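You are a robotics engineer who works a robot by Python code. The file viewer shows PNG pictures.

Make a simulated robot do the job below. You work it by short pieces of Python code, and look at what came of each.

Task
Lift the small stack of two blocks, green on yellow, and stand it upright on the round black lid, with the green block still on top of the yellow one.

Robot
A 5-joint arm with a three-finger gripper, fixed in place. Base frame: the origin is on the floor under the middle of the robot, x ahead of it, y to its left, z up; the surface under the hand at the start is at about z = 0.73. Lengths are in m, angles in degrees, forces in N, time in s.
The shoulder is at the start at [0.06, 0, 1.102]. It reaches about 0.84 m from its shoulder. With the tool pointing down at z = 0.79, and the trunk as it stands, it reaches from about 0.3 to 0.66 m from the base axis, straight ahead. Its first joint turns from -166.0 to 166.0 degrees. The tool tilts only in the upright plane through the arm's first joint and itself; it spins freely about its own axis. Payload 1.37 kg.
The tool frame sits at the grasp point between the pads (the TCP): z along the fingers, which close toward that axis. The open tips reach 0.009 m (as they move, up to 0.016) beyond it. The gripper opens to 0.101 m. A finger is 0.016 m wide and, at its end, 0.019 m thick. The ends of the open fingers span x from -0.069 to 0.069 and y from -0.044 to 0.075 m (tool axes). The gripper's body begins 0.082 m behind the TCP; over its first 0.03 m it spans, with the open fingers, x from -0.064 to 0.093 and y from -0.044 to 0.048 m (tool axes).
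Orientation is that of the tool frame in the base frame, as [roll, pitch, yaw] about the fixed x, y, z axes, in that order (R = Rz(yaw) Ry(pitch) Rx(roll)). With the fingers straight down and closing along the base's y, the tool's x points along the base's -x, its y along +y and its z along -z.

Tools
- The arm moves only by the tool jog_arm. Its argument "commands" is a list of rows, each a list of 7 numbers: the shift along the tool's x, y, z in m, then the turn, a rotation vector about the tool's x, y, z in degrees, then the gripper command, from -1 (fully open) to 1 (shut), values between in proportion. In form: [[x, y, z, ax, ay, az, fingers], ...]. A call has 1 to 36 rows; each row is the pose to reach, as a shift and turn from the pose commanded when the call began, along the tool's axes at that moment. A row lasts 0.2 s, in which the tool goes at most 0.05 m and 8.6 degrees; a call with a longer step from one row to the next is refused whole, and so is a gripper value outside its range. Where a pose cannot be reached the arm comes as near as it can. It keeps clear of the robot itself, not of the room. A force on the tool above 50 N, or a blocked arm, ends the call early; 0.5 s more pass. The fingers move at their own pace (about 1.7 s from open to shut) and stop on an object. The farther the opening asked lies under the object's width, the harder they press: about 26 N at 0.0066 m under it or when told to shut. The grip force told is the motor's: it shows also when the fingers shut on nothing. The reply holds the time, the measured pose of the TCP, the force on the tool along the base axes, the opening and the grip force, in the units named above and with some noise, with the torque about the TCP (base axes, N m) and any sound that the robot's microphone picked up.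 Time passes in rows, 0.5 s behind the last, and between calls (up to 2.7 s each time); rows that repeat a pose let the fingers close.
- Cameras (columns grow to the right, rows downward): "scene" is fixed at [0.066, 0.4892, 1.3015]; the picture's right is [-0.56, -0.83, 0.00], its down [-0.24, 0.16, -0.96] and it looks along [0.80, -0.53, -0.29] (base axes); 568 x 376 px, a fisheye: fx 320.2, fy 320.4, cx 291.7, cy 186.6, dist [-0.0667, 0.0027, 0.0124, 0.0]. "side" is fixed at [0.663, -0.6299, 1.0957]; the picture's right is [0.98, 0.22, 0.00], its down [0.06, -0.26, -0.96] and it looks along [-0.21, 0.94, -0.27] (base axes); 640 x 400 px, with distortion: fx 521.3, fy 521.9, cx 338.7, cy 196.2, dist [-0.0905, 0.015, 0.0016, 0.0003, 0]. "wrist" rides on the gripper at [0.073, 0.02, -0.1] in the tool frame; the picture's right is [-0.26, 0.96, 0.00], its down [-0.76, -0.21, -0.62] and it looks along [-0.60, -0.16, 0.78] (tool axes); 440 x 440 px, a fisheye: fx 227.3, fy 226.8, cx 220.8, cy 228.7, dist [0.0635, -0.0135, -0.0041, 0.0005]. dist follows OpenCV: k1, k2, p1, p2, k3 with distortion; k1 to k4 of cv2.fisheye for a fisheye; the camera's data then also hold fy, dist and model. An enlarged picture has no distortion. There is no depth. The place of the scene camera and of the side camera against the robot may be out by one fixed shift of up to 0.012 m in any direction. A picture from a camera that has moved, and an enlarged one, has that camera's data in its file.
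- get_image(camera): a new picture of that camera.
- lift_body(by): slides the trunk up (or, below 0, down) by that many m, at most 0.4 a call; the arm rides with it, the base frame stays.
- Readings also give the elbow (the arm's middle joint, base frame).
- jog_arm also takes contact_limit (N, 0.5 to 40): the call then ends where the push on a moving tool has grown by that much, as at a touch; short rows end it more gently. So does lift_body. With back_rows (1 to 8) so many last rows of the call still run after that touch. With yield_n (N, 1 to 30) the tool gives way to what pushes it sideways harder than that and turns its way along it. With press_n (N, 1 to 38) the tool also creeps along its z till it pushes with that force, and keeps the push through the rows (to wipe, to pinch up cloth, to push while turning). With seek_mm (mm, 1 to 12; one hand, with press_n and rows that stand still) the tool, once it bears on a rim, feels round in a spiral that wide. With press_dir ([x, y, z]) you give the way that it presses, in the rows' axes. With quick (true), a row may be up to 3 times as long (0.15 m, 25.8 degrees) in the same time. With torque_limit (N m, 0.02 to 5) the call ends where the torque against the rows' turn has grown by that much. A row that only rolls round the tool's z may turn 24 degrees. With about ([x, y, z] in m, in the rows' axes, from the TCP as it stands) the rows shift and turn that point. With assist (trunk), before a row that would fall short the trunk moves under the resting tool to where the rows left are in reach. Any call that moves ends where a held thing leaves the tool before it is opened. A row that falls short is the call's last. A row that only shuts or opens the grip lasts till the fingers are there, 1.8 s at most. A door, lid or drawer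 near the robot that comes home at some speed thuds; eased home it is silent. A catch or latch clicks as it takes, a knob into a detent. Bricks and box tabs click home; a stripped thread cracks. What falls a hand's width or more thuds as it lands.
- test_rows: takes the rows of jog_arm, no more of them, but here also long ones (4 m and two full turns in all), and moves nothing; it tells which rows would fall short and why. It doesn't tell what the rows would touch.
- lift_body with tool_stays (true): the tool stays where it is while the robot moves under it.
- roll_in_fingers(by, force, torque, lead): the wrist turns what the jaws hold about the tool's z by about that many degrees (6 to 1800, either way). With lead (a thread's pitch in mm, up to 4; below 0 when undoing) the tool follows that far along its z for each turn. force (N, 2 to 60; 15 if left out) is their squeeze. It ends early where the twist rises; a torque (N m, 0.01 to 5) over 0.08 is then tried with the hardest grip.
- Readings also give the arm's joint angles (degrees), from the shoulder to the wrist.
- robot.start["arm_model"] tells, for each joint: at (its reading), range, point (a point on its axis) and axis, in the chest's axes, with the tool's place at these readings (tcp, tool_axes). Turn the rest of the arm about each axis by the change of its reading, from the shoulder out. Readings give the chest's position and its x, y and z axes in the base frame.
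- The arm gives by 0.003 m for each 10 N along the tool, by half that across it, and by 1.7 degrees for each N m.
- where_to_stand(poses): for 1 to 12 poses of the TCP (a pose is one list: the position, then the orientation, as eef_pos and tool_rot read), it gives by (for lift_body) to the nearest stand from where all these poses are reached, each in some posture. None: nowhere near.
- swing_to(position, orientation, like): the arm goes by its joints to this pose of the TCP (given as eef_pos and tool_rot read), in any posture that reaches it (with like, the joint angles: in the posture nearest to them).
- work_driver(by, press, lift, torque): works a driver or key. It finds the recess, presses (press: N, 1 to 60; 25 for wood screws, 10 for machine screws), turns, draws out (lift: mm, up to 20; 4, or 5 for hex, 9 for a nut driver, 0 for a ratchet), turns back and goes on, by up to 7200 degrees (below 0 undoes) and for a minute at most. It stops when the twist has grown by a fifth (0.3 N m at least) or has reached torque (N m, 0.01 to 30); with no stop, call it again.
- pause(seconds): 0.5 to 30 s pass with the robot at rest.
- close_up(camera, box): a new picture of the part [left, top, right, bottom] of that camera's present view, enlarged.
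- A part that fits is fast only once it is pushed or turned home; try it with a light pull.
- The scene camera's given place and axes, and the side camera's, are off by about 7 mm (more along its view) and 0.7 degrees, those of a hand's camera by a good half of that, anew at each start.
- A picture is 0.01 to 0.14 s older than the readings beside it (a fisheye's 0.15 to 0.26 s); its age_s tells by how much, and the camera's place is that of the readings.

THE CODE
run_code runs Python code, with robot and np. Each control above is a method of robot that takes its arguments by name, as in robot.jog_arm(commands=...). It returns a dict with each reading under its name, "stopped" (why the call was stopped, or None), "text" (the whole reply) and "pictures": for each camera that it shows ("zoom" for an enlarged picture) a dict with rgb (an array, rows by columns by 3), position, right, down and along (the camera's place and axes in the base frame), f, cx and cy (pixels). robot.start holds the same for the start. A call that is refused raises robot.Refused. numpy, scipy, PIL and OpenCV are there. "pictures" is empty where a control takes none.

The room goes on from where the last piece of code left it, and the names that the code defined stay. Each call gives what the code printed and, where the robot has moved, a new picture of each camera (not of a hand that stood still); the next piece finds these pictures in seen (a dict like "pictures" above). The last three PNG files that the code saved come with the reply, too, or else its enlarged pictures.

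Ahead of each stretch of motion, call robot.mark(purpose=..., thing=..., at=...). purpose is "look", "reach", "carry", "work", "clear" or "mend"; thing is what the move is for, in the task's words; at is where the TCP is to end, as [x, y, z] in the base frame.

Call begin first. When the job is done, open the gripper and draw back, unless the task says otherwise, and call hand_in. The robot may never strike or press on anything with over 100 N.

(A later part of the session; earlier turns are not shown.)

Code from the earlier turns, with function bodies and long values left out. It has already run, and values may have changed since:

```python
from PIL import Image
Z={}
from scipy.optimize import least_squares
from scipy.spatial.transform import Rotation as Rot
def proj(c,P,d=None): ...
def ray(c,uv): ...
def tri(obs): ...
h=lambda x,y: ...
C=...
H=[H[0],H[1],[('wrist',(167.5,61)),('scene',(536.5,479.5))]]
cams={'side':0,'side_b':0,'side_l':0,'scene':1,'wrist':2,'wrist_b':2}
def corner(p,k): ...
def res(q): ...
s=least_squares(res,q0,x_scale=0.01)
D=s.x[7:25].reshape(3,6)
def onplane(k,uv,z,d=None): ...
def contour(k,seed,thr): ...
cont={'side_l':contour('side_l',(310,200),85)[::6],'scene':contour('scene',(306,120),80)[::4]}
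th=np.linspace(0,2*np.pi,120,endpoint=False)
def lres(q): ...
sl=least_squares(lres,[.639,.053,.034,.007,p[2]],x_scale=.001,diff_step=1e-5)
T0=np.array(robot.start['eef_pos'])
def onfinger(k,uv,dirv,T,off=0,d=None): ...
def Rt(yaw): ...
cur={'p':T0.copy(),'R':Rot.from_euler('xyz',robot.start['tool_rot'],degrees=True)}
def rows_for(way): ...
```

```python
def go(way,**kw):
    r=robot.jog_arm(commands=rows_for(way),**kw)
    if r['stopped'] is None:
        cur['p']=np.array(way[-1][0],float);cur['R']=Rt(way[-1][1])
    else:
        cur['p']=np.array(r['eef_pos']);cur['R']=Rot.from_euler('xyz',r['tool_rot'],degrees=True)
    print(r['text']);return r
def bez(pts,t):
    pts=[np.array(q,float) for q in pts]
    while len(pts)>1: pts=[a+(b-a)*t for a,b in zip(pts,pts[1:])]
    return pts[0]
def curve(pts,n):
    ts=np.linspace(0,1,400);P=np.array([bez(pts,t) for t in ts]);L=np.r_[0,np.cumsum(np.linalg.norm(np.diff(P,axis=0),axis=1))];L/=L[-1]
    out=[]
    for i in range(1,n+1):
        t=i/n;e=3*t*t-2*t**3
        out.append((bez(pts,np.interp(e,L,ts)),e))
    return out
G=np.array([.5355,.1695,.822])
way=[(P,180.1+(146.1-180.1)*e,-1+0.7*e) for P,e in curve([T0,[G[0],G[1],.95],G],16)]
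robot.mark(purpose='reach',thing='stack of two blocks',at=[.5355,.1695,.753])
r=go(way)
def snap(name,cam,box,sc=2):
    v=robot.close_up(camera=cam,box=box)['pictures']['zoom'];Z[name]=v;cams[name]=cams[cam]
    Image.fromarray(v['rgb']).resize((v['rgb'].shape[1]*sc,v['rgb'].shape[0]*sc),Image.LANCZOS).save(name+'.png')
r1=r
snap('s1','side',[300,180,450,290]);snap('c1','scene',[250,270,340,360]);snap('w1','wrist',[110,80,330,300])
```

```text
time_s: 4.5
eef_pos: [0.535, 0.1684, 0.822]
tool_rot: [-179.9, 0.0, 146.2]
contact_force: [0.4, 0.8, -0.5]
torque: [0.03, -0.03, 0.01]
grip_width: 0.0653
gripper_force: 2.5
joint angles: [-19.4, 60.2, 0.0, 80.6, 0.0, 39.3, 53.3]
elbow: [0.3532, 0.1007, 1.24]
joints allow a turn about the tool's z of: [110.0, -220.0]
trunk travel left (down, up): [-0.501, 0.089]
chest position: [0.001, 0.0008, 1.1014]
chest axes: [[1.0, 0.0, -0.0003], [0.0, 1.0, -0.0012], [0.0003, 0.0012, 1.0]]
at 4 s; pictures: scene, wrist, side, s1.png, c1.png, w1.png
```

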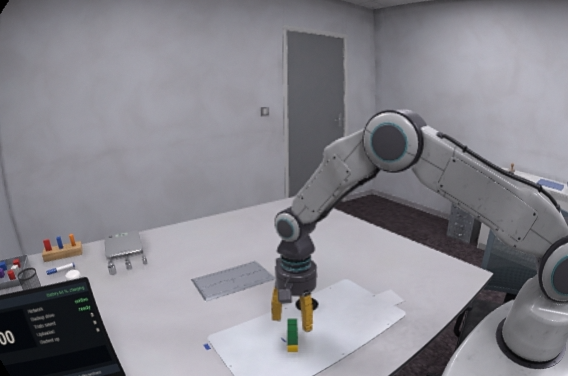

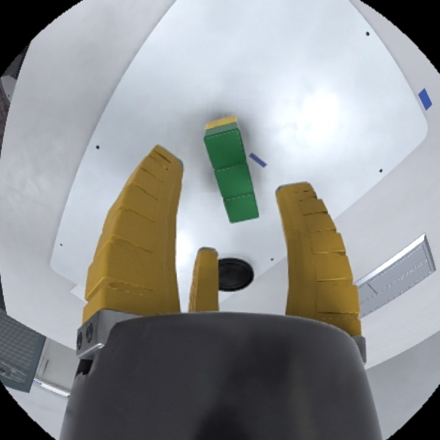

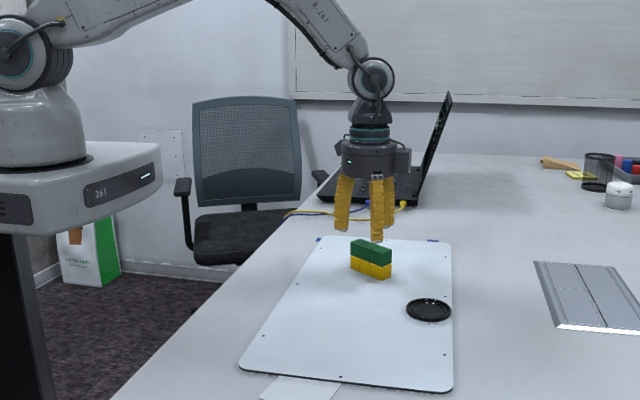

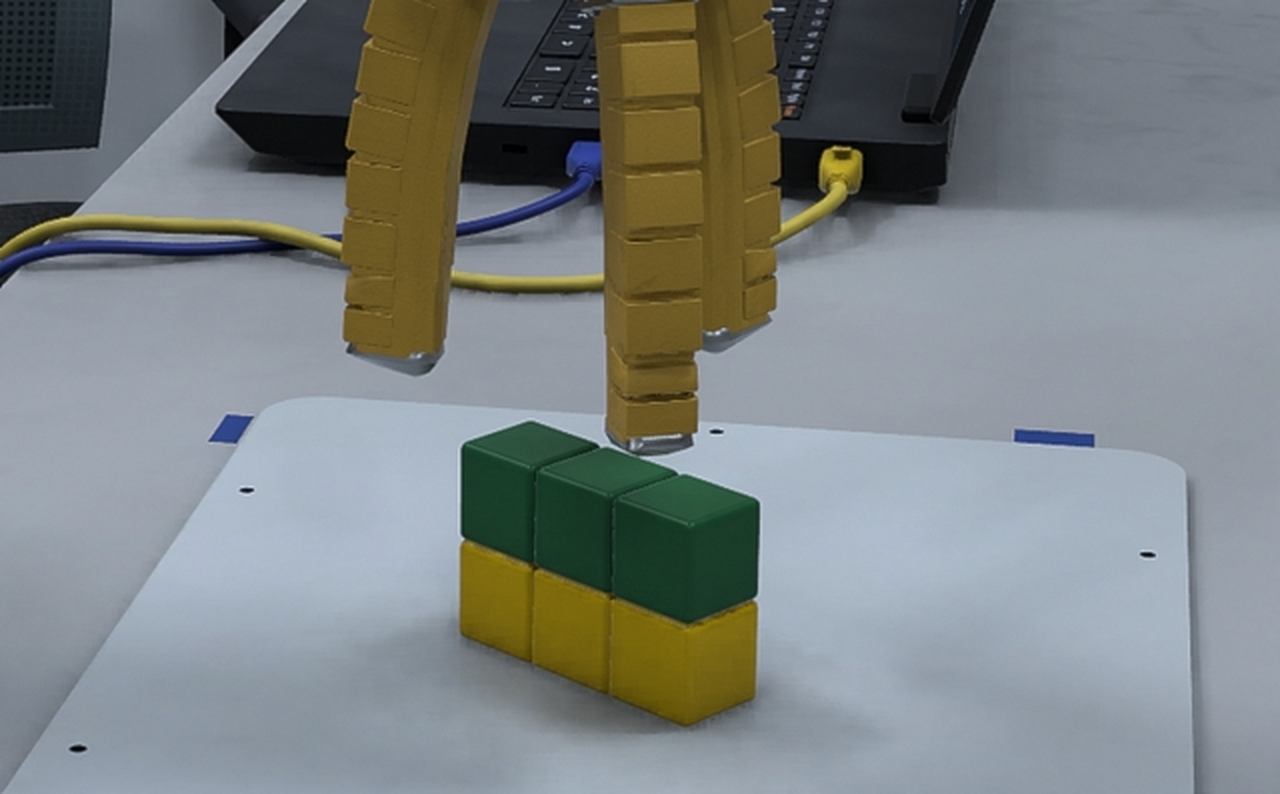

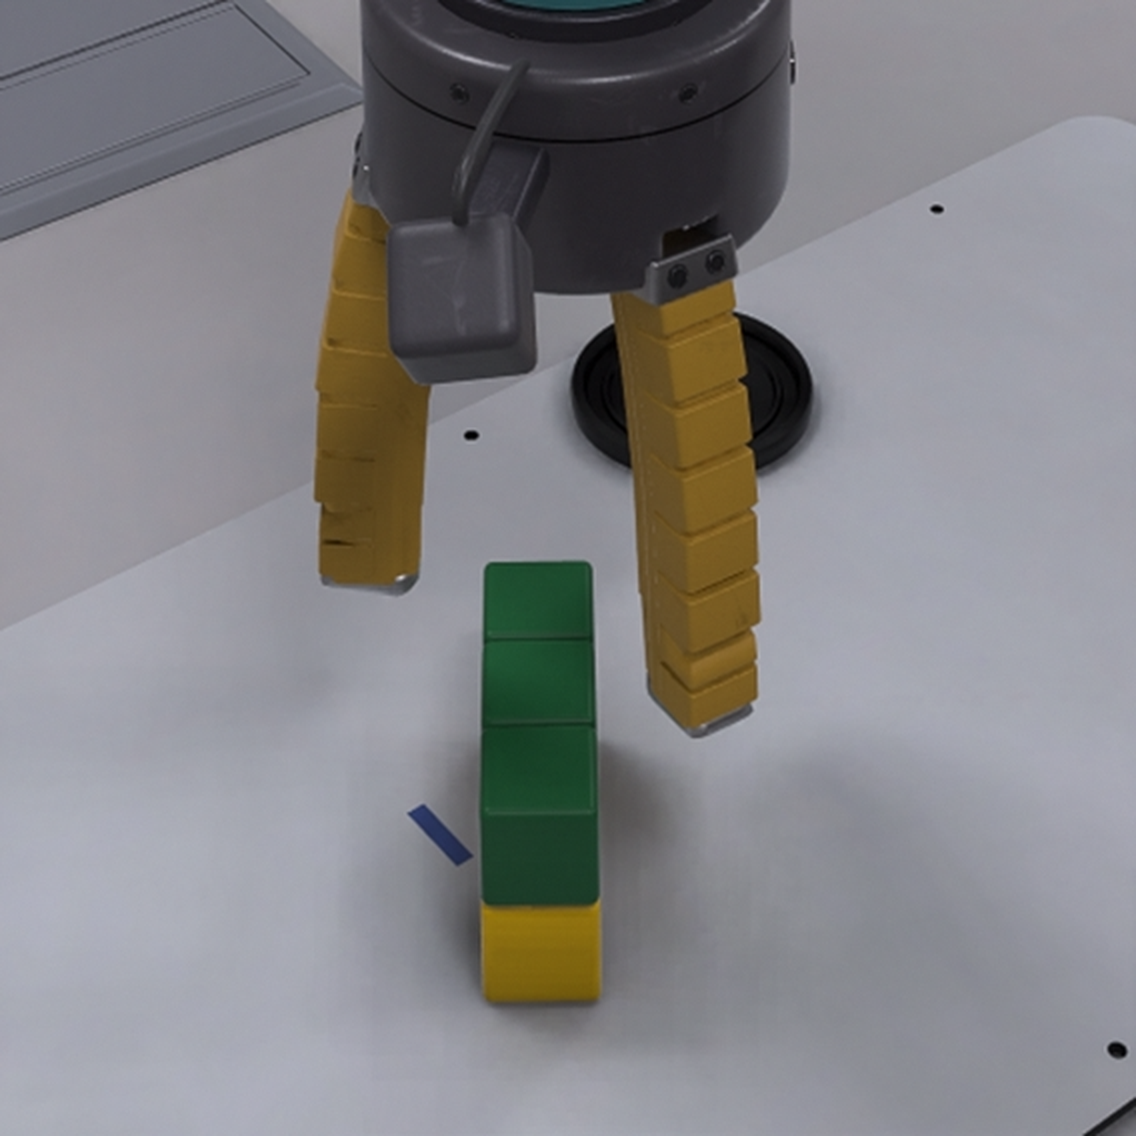

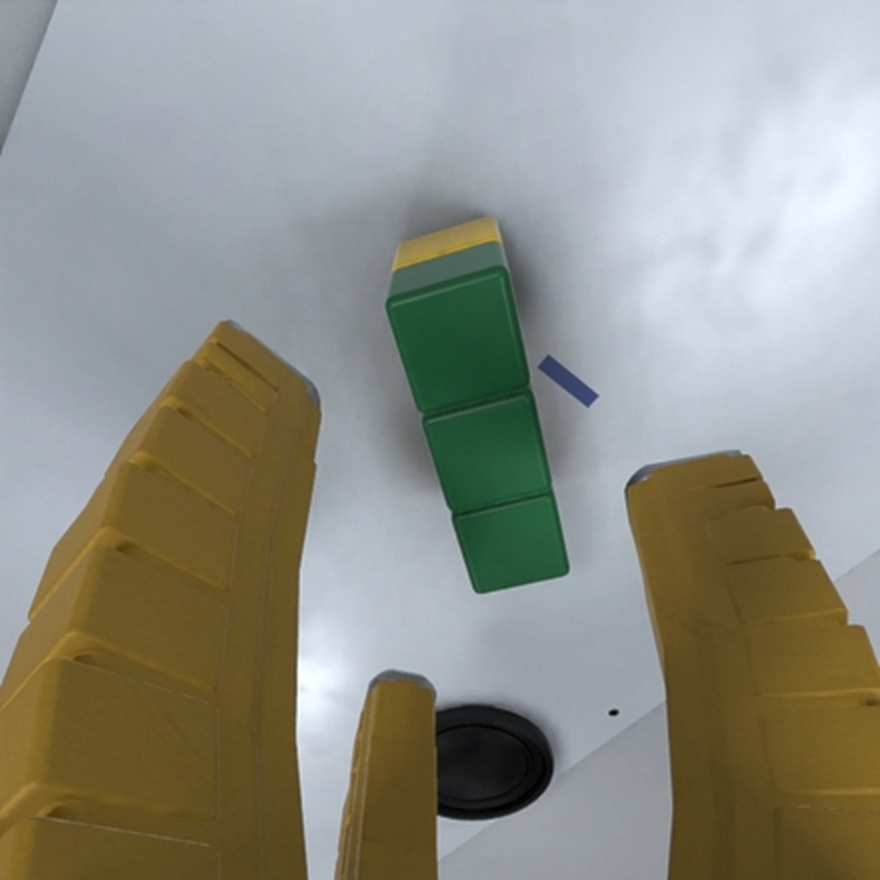

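```python
C[(-1,-1,2)].append(('w1',h(385,298)));C[(-1,1,2)].append(('w1',h(508,263)))
C[(1,-1,2)].append(('w1',h(473,595)));C[(1,1,2)].append(('w1',h(571,574)))
C[(-1,-1,0)].append(('w1',h(398,241)));C[(-1,1,0)].append(('w1',h(496,213)))
H[0]+=[('w1',h(613.5,712.5)),('c1',h(471.5,435.5))]
H[1]+=[('s1',h(1148,554.5))]
H[2]+=[('s1',h(78,748.5)),('c1',h(1117,1050))]
def camfix(k,D):
    c=dict(Z[k]);d=D[cams[k]].copy()
    if cams[k]==2:
        M=np.array([c['right'],c['down'],c['along']]).T
        d=np.r_[M@d[:3],M@d[3:]]
    Rm=Rot.from_rotvec(d[3:]).as_matrix()
    for a in ['right','down','along']: c[a]=Rm@c[a]
    c['position']=c['position']+d[:3]
    return c
def t2b(r,X): return np.array(r['eef_pos'])+Rot.from_euler('xyz',r['tool_rot'],degrees=True).apply(X)
def fing(i,rad,z,off=0):
    a=np.radians([90,-30,210][i]);return np.array([rad*np.cos(a)-off*np.sin(a),rad*np.sin(a)+off*np.cos(a),z])
# midpoints of the screw pairs on the finger roots
S=[(robot.start,'side_g',2,h(822,63)),(robot.start,'scene_g',0,h(360,514)),(r1,'c1',1,h(696,269))]
def res(q):
    p=q[:7];D=q[7:25].reshape(3,6);hs=q[25:31].reshape(-1,2);r=[]
    cf={k:camfix(k,D) for k in Z}
    for k,o in C.items():
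        for c,uv in o: r+=list((proj(cf[c],corner(p,k))-uv)/1.5)
    for X,o in zip(hs,H):
        for c,uv in o: r+=list((proj(cf[c],[*X,p[2]])-uv)/0.8)
    for rr,c,i,uv in S: r+=list((proj(cf[c],t2b(rr,fing(i,q[31],q[32])))-uv)/2)
    for i,s in enumerate([1,1,.55]):
        r+=list(D[i,:3]/(0.005*s))+list(D[i,3:]/(np.radians(.5)*s))
    return np.array(r)
s=least_squares(res,np.r_[s.x[:7],np.zeros(18),s.x[25:31],.043,-.09],x_scale=0.01)
cov=np.linalg.inv(s.jac.T@s.jac)
p=s.x[:7];D=s.x[7:25].reshape(3,6)
print(p.round(4),np.degrees(p[3]),np.sqrt(np.diag(cov))[:7].round(4),s.cost,s.x[31:]);print(D.round(4))
def tri2(obs):
    A=np.zeros((3,3));b=np.zeros(3)
    rs=[ray(camfix(k,D),uv) for k,uv in obs]
    for P,d in rs:
        M=np.eye(3)-np.outer(d,d);A+=M;b+=M@P
    X=np.linalg.solve(A,b)
    return X,[round(float(np.linalg.norm(np.cross(X-P,d))),4) for P,d in rs]
def b2t(r,X): return Rot.from_euler('xyz',r['tool_rot'],degrees=True).inv().apply(np.array(X)-r['eef_pos']).round(4)
print('block in tool',b2t(r1,p[:3]))
for o in [[('s1',h(716,351)),('c1',h(402,592)),('w1',h(645,468))],[('s1',h(420,374)),('w1',h(312,395))],[('s1',h(640,448)),('w1',h(402,674))]]:
    X,e=tri2(o);print(b2t(r1,X),e)
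def lres(q):
    x,y,r,hh,z0=q;out=[]
    for k,pts in cont.items():
        c=camfix(k,D)
        P=np.array([proj(c,[x+r*np.cos(t),y+r*np.sin(t),z]) for t in th for z in (z0,z0+hh)])
        E=ConvexHull(P).equations
        out+=list((pts@E[:,:2].T+E[:,2]).max(1))
    return np.array(out)
from scipy.spatial import ConvexHull
sl=least_squares(lres,sl.x,x_scale=.001,diff_step=1e-5);print('lid',sl.x.round(4),np.std(sl.fun))
# inner face of the single finger seen from the scene camera
for uv in [(420,570),(421,500),(428,400)]:
    P,d=ray(camfix('c1',D),h(*uv));Pt=b2t(r1,P);dt=b2t(r1,P+d)-Pt;print('single',(Pt-dt*Pt[0]/dt[0]).round(4))
for uv in [(647,680),(641,600)]:
    P,d=ray(camfix('c1',D),h(*uv));Pt=b2t(r1,P);dt=b2t(r1,P+d)-Pt;print('pair',(Pt+dt*(.034-Pt[0])/dt[0]).round(4))
```

```text
[ 0.5385  0.1777  0.7297 -0.5934  0.0734  0.0241  0.0247] -34.00044699431607 [0.001  0.0012 0.0024 0.0045 0.0003 0.0003 0.0001] 15.782707508302467 [ 0.04505594 -0.08789785]
[[ 0.0054 -0.0007 -0.0079  0.002   0.      0.0025]
 [-0.003   0.0023 -0.0029  0.0116 -0.0066 -0.0006]
 [-0.0012  0.0011 -0.0033  0.006  -0.0015 -0.0031]]
block in tool [0.0023 0.0099 0.0923]
[-0.0001  0.04    0.0212] [0.0027, 0.001, 0.0022]
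[ 0.0338 -0.0177  0.0207] [0.0021, 0.0021]
[-0.035  -0.0205  0.0197] [0.0001, 0.0001]
lid [0.6436 0.0583 0.0319 0.0065 0.7294] 0.5981222768309862
single [0.     0.0351 0.0152]
single [ 0.      0.0344 -0.0027]
single [ 0.      0.0323 -0.0281]
pair [ 0.034  -0.0126  0.014 ]
pair [ 0.034  -0.0115 -0.0059]
at 4 s; pictures: none, as the robot has not moved
```

```python
sh=Rt(146.1).apply([.0024,.0026,0])
P0=cur['p'].copy();G2=P0+sh;G2[2]=.755
robot.mark(purpose='reach',thing='yellow block of the stack',at=G2.round(4).tolist())
r2=go([(P,146.0,-.3) for P,e in curve([P0,[G2[0],G2[1],.80],G2],7)])
snap('s2','side',[320,220,430,290]);snap('c2','scene',[258,295,328,365]);snap('w2','wrist',[110,80,350,320])
```

```text
time_s: 6.2
eef_pos: [0.5356, 0.1727, 0.756]
tool_rot: [-179.9, 0.0, 146.2]
contact_force: [-0.1, 0.8, -0.2]
torque: [0.0, 0.0, -0.01]
grip_width: 0.0653
gripper_force: 3.1
joint angles: [-19.9, 69.4, 0.0, 76.3, 0.0, 34.4, 53.9]
elbow: [0.3687, 0.1134, 1.189]
joints allow a turn about the tool's z of: [110.0, -220.0]
trunk travel left (down, up): [-0.501, 0.089]
chest position: [0.0011, 0.0009, 1.1014]
chest axes: [[1.0, 0.0, -0.0004], [0.0, 1.0, -0.0012], [0.0004, 0.0012, 1.0]]
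at 6 s; pictures: scene, wrist, side, s2.png, c2.png, w2.png
```

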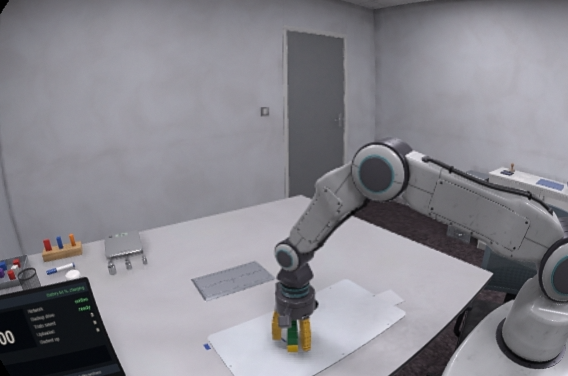

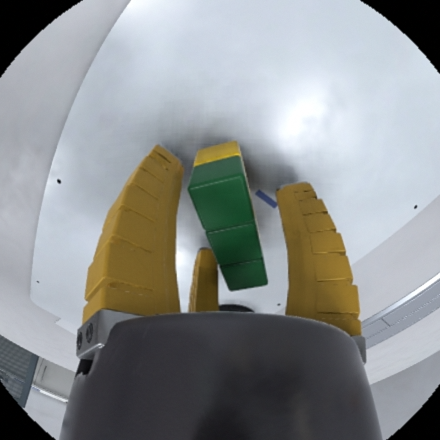

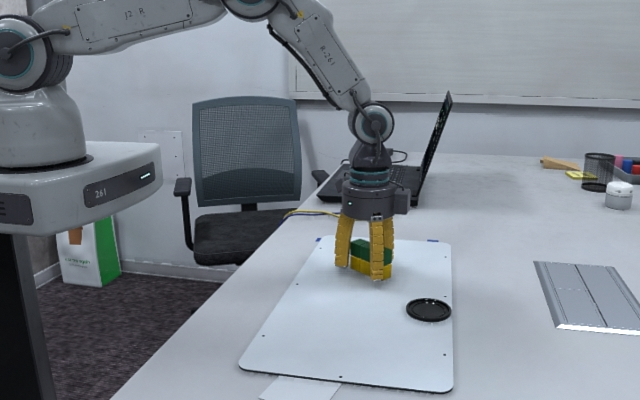

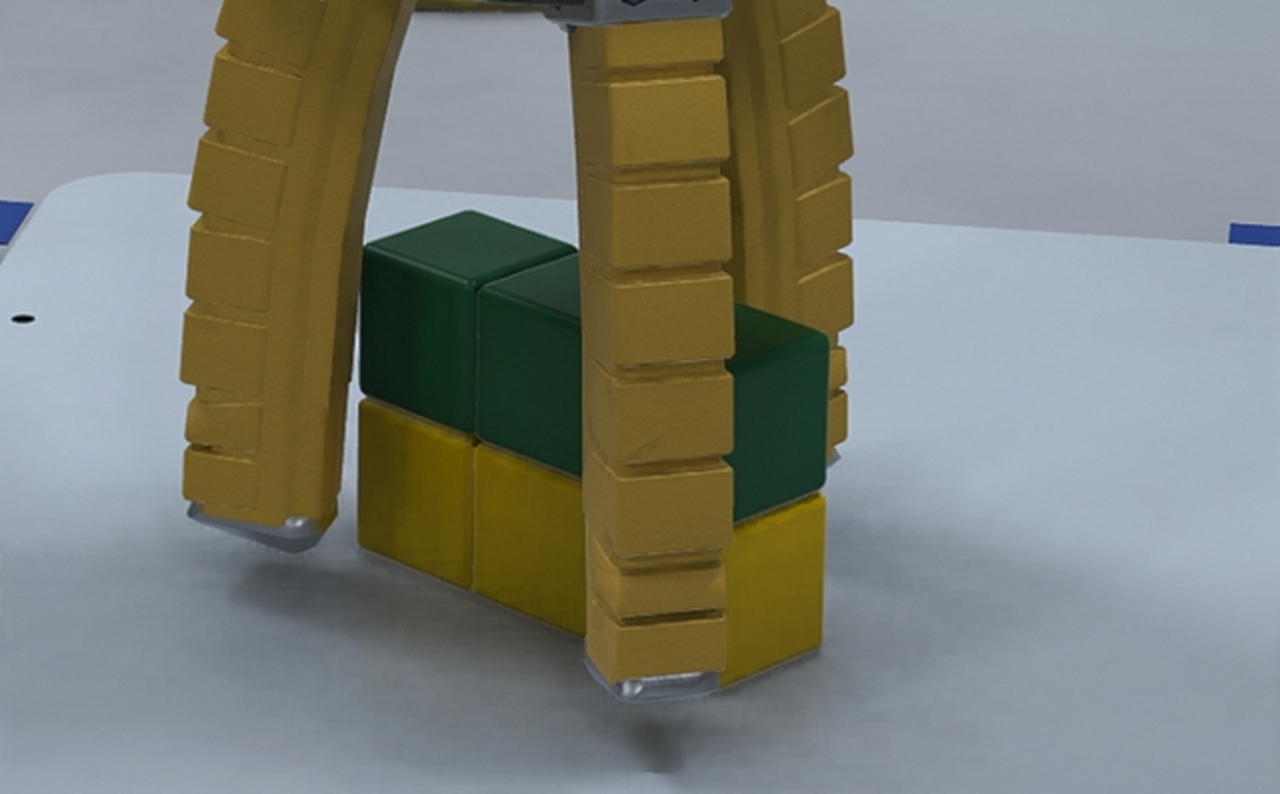

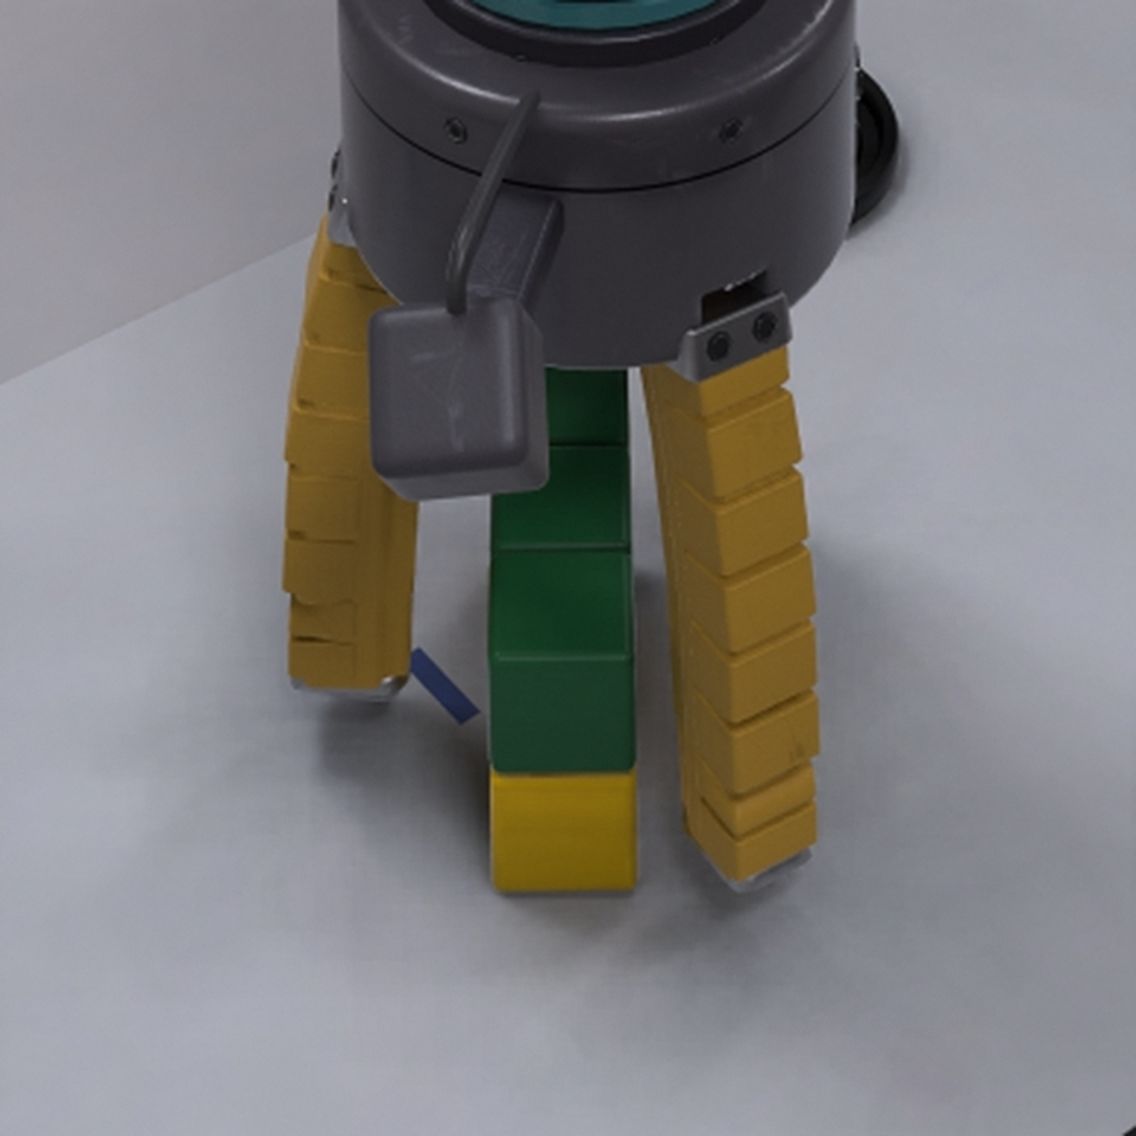

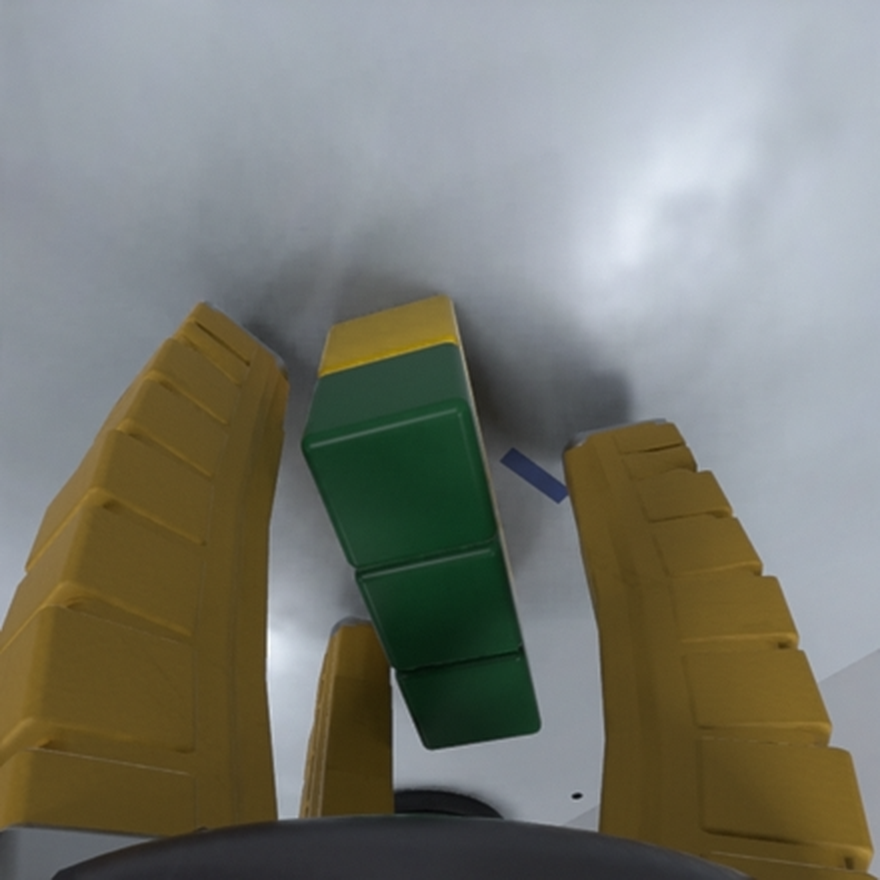

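```python
r3=go([(G2,146.0,g) for g in [-.1,.08,.2,.3,.4,.5,.6]])
snap('s3','side',[320,220,430,290]);snap('c3','scene',[258,295,328,365]);snap('w3','wrist',[110,80,350,320])
```

```text
time_s: 9.3
eef_pos: [0.5368, 0.1733, 0.755]
tool_rot: [180.0, 0.2, 145.9]
contact_force: [-0.8, -0.2, 3.4]
mean force: [0.21, -0.02, 1.41]
torque: [0.08, 0.0, 0.01]
grip_width: 0.0297
gripper_force: 27.3
joint angles: [-19.9, 69.1, 0.0, 76.7, 0.0, 34.0, 53.9]
elbow: [0.3647, 0.1099, 1.1884]
joints allow a turn about the tool's z of: [110.0, -220.0]
trunk travel left (down, up): [-0.501, 0.089]
chest position: [0.0009, 0.0007, 1.1014]
chest axes: [[1.0, 0.0, -0.0001], [0.0, 1.0, -0.0011], [0.0001, 0.0011, 1.0]]
at 9 s; pictures: scene, wrist, side, s3.png, c3.png, w3.png
```

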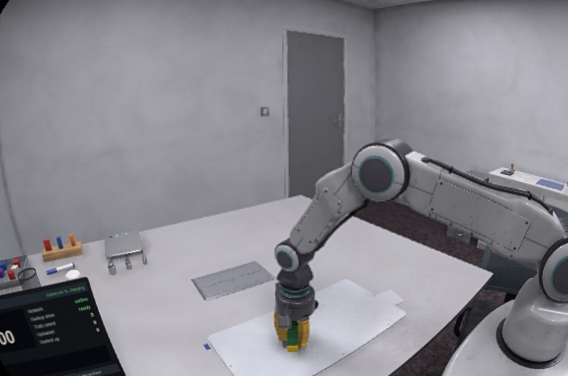

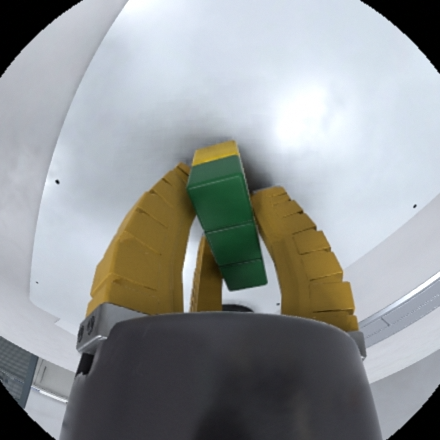

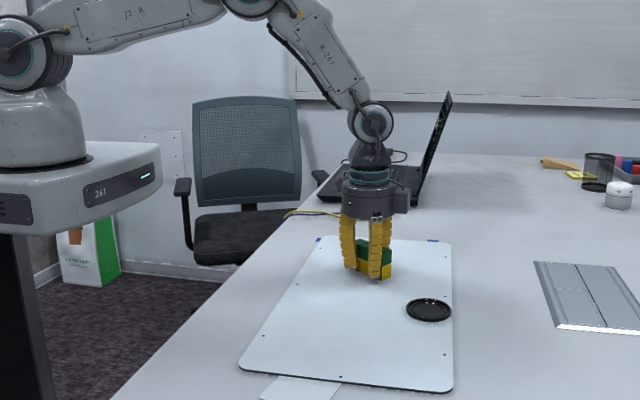

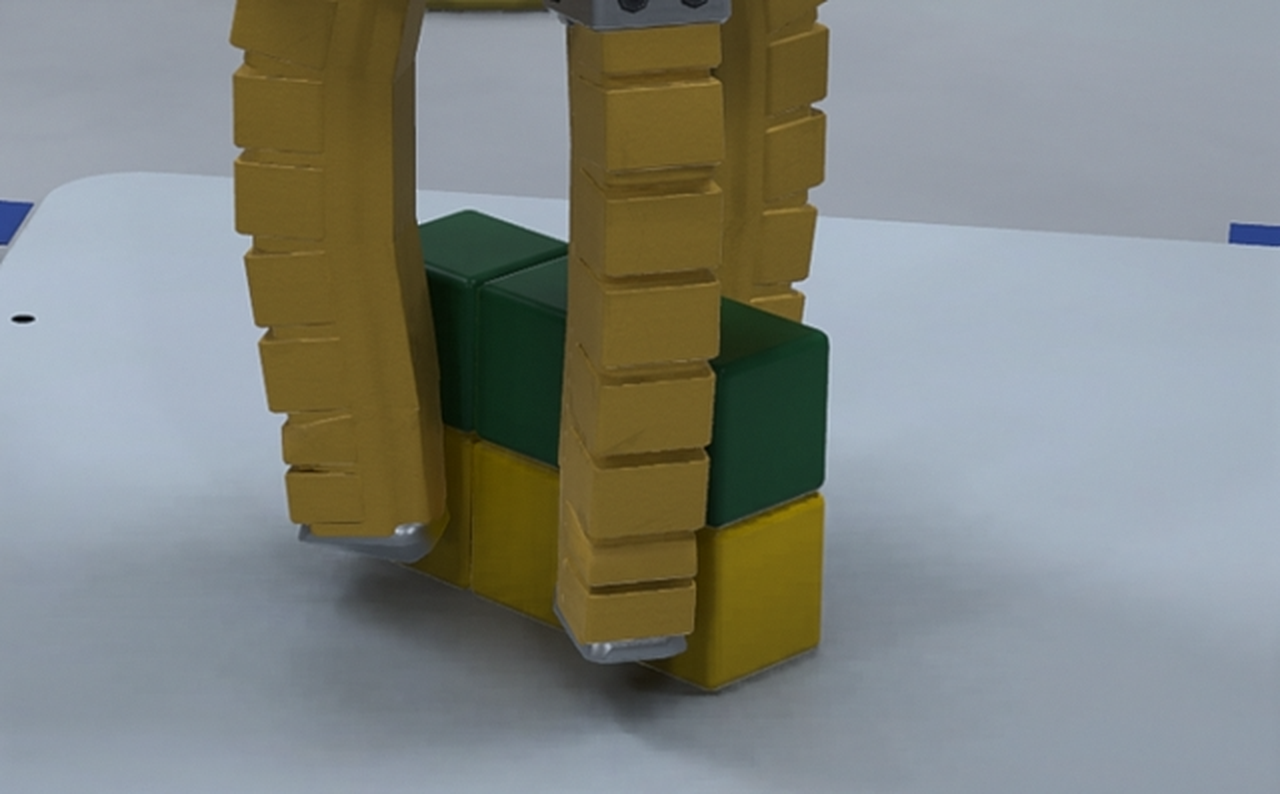

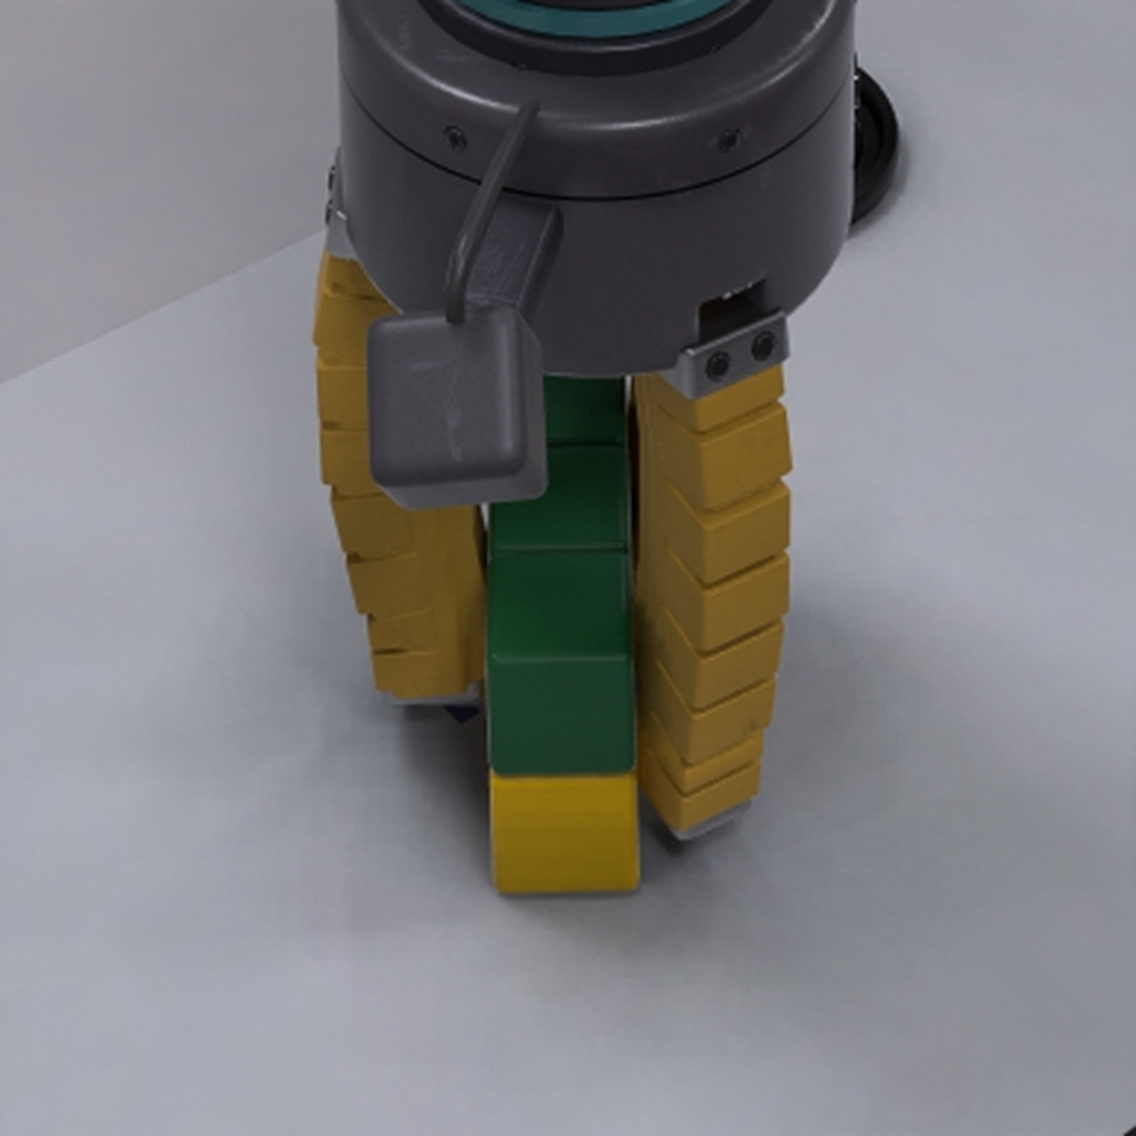

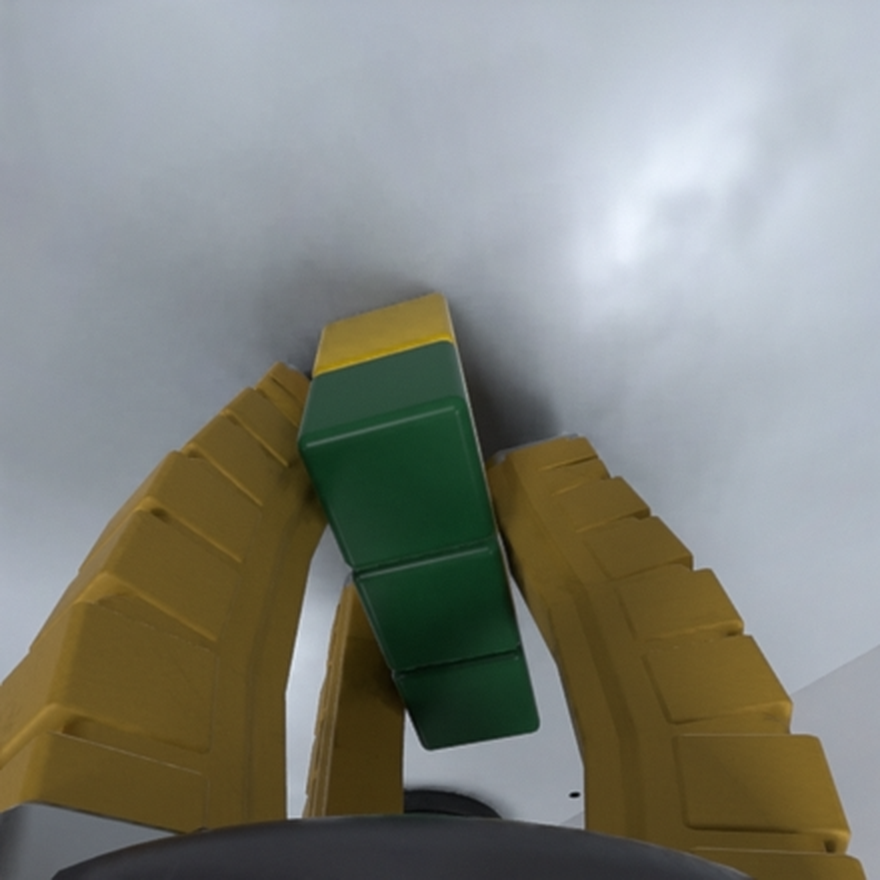

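```python
delta=np.r_[sl.x[:2]-p[:2],sl.x[3]]
PL=G2+delta;print(G2,PL)
PH=PL+[0,0,.012]
robot.mark(purpose='carry',thing='stack of two blocks, to the round black lid',at=PL.round(4).tolist())
r4=go([(P,146.0,.6) for P,e in curve([G2,G2+[0,0,.06],PH+[0,0,.04],PH],18)])
snap('s4','side',[375,260,485,330]);snap('c4','scene',[272,255,342,325]);snap('w4','wrist',[110,80,350,320])
```

```text
[0.53495811 0.17299662 0.755     ] [0.63999106 0.05352688 0.76154664]
time_s: 13.3
eef_pos: [0.6408, 0.0525, 0.7718]
tool_rot: [-179.8, 0.1, 145.9]
contact_force: [0.1, -0.3, 0.4]
torque: [0.01, 0.0, -0.02]
grip_width: 0.0287
gripper_force: 28.0
joint angles: [-5.1, 81.9, 0.0, 39.2, 0.0, 58.9, 39.1]
elbow: [0.3984, 0.0296, 1.1134]
joints allow a turn about the tool's z of: [130.0, -210.0]
trunk travel left (down, up): [-0.501, 0.089]
chest position: [0.0014, 0.0004, 1.1014]
chest axes: [[1.0, 0.0, -0.0006], [0.0, 1.0, -0.0009], [0.0006, 0.0009, 1.0]]
at 13 s; pictures: scene, wrist, side, s4.png, c4.png, w4.png
```

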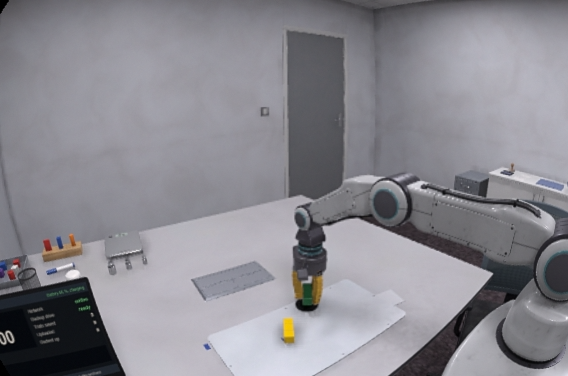

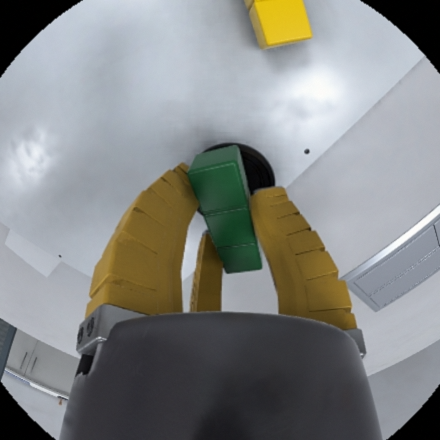

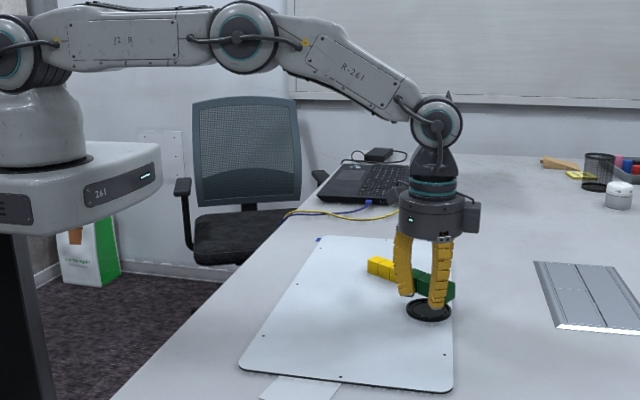

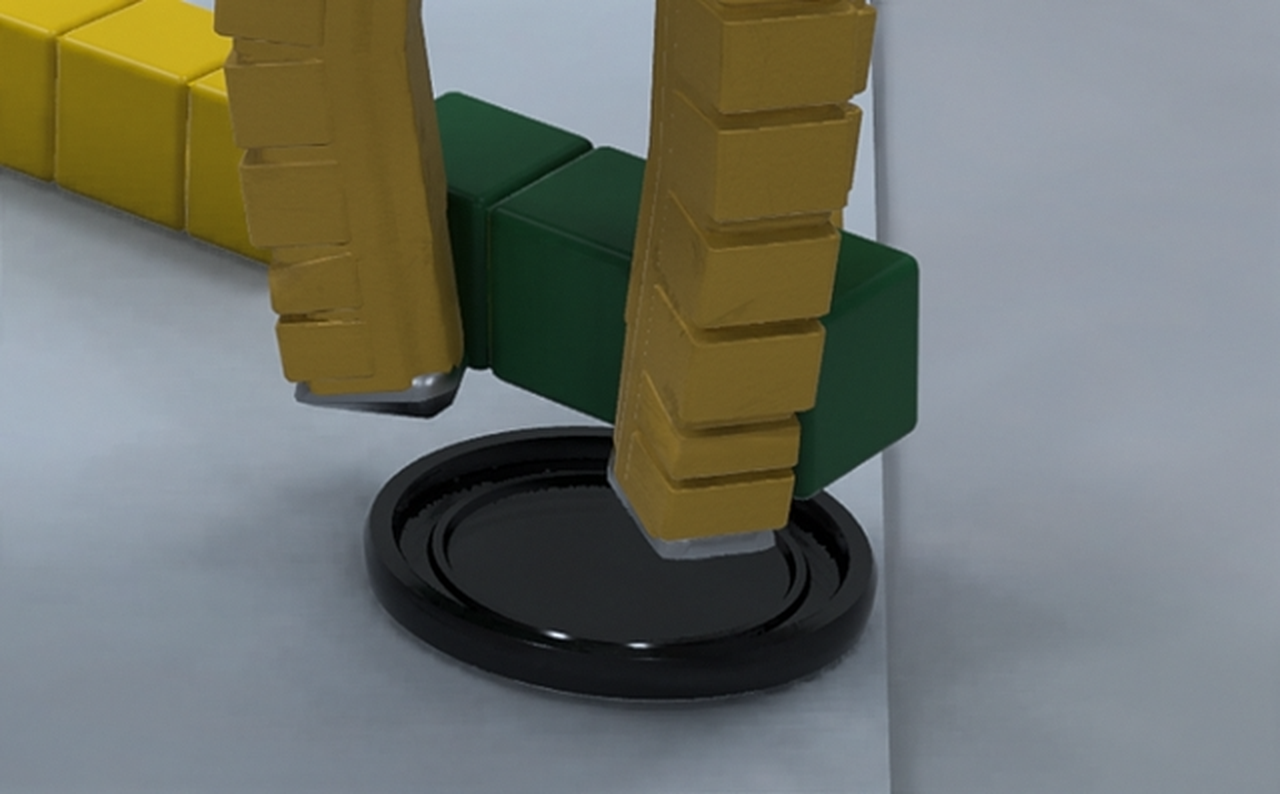

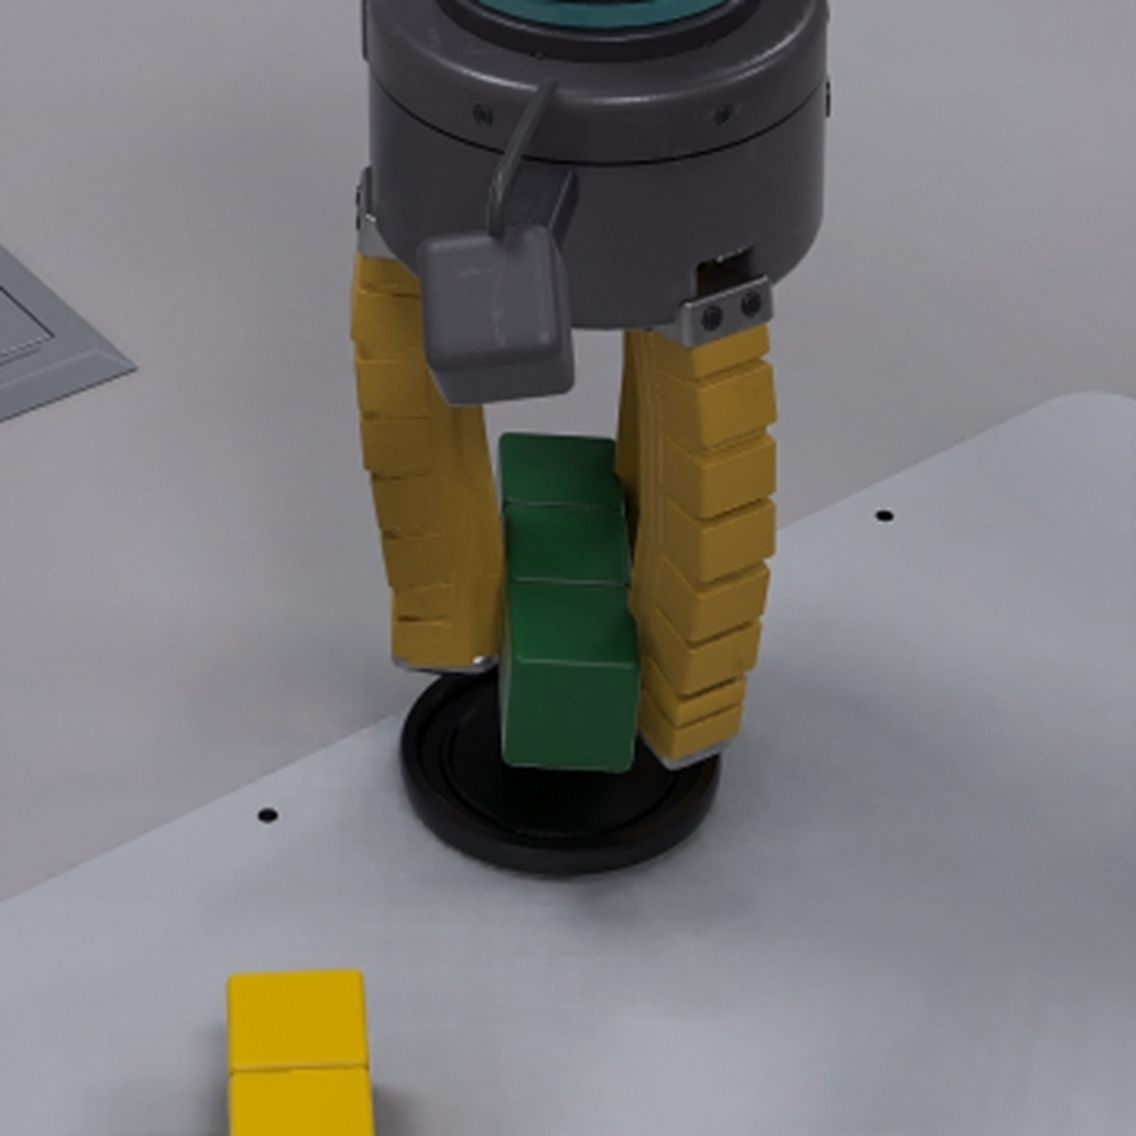

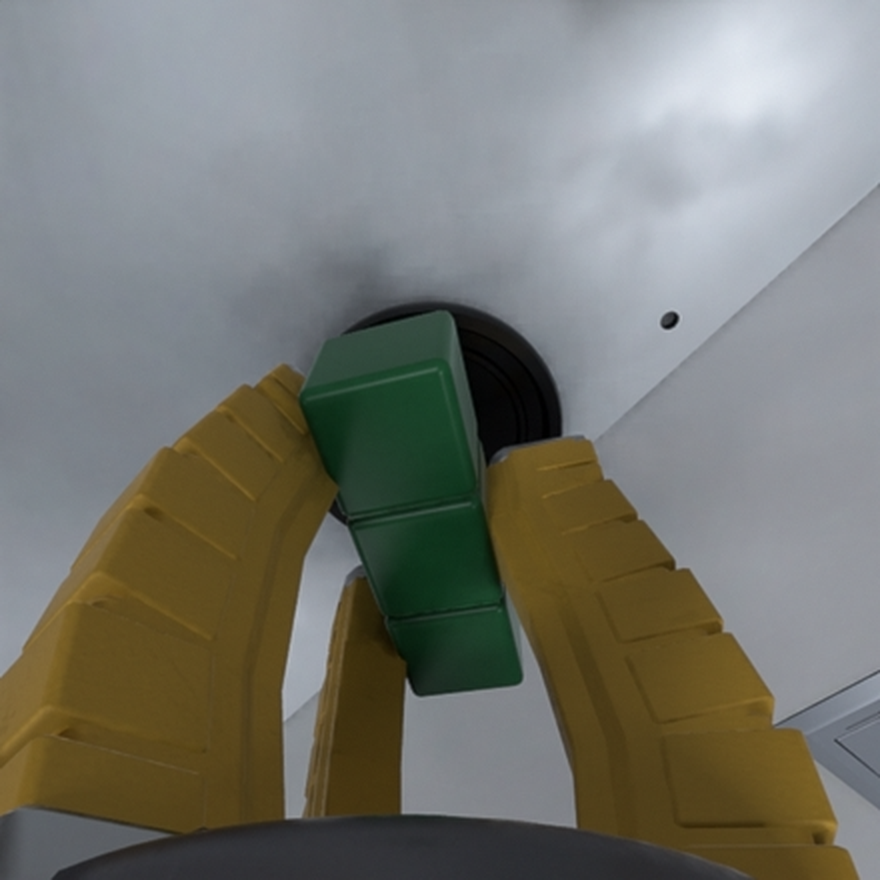

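```python
snap('w5','wrist',[110,80,350,320]);snap('s5g','side',[375,260,485,330])
def gm(k):
    a=Z[k]['rgb'].astype(int);m=(a[...,1]>a[...,0]+12)&(a[...,1]>a[...,2]+5);ys,xs=np.nonzero(m);return m.sum(),xs.mean().round(2),ys.mean().round(2)
print(gm('w4'),gm('w5'),gm('s4'),gm('s5g'))
snap('s5','side',[350,240,440,296]);snap('c5','scene',[262,302,316,356]);snap('w5y','wrist',[230,0,330,100])
print(robot.get_image(camera='wrist')['text'])
```

```text
(np.int64(12560), np.float64(207.26), np.float64(247.9)) (np.int64(12691), np.float64(207.36), np.float64(247.83)) (np.int64(16716), np.float64(321.74), np.float64(141.91)) (np.int64(16723), np.float64(321.76), np.float64(141.91))
taken
at 13 s; pictures: s5.png, c5.png, w5y.png
```

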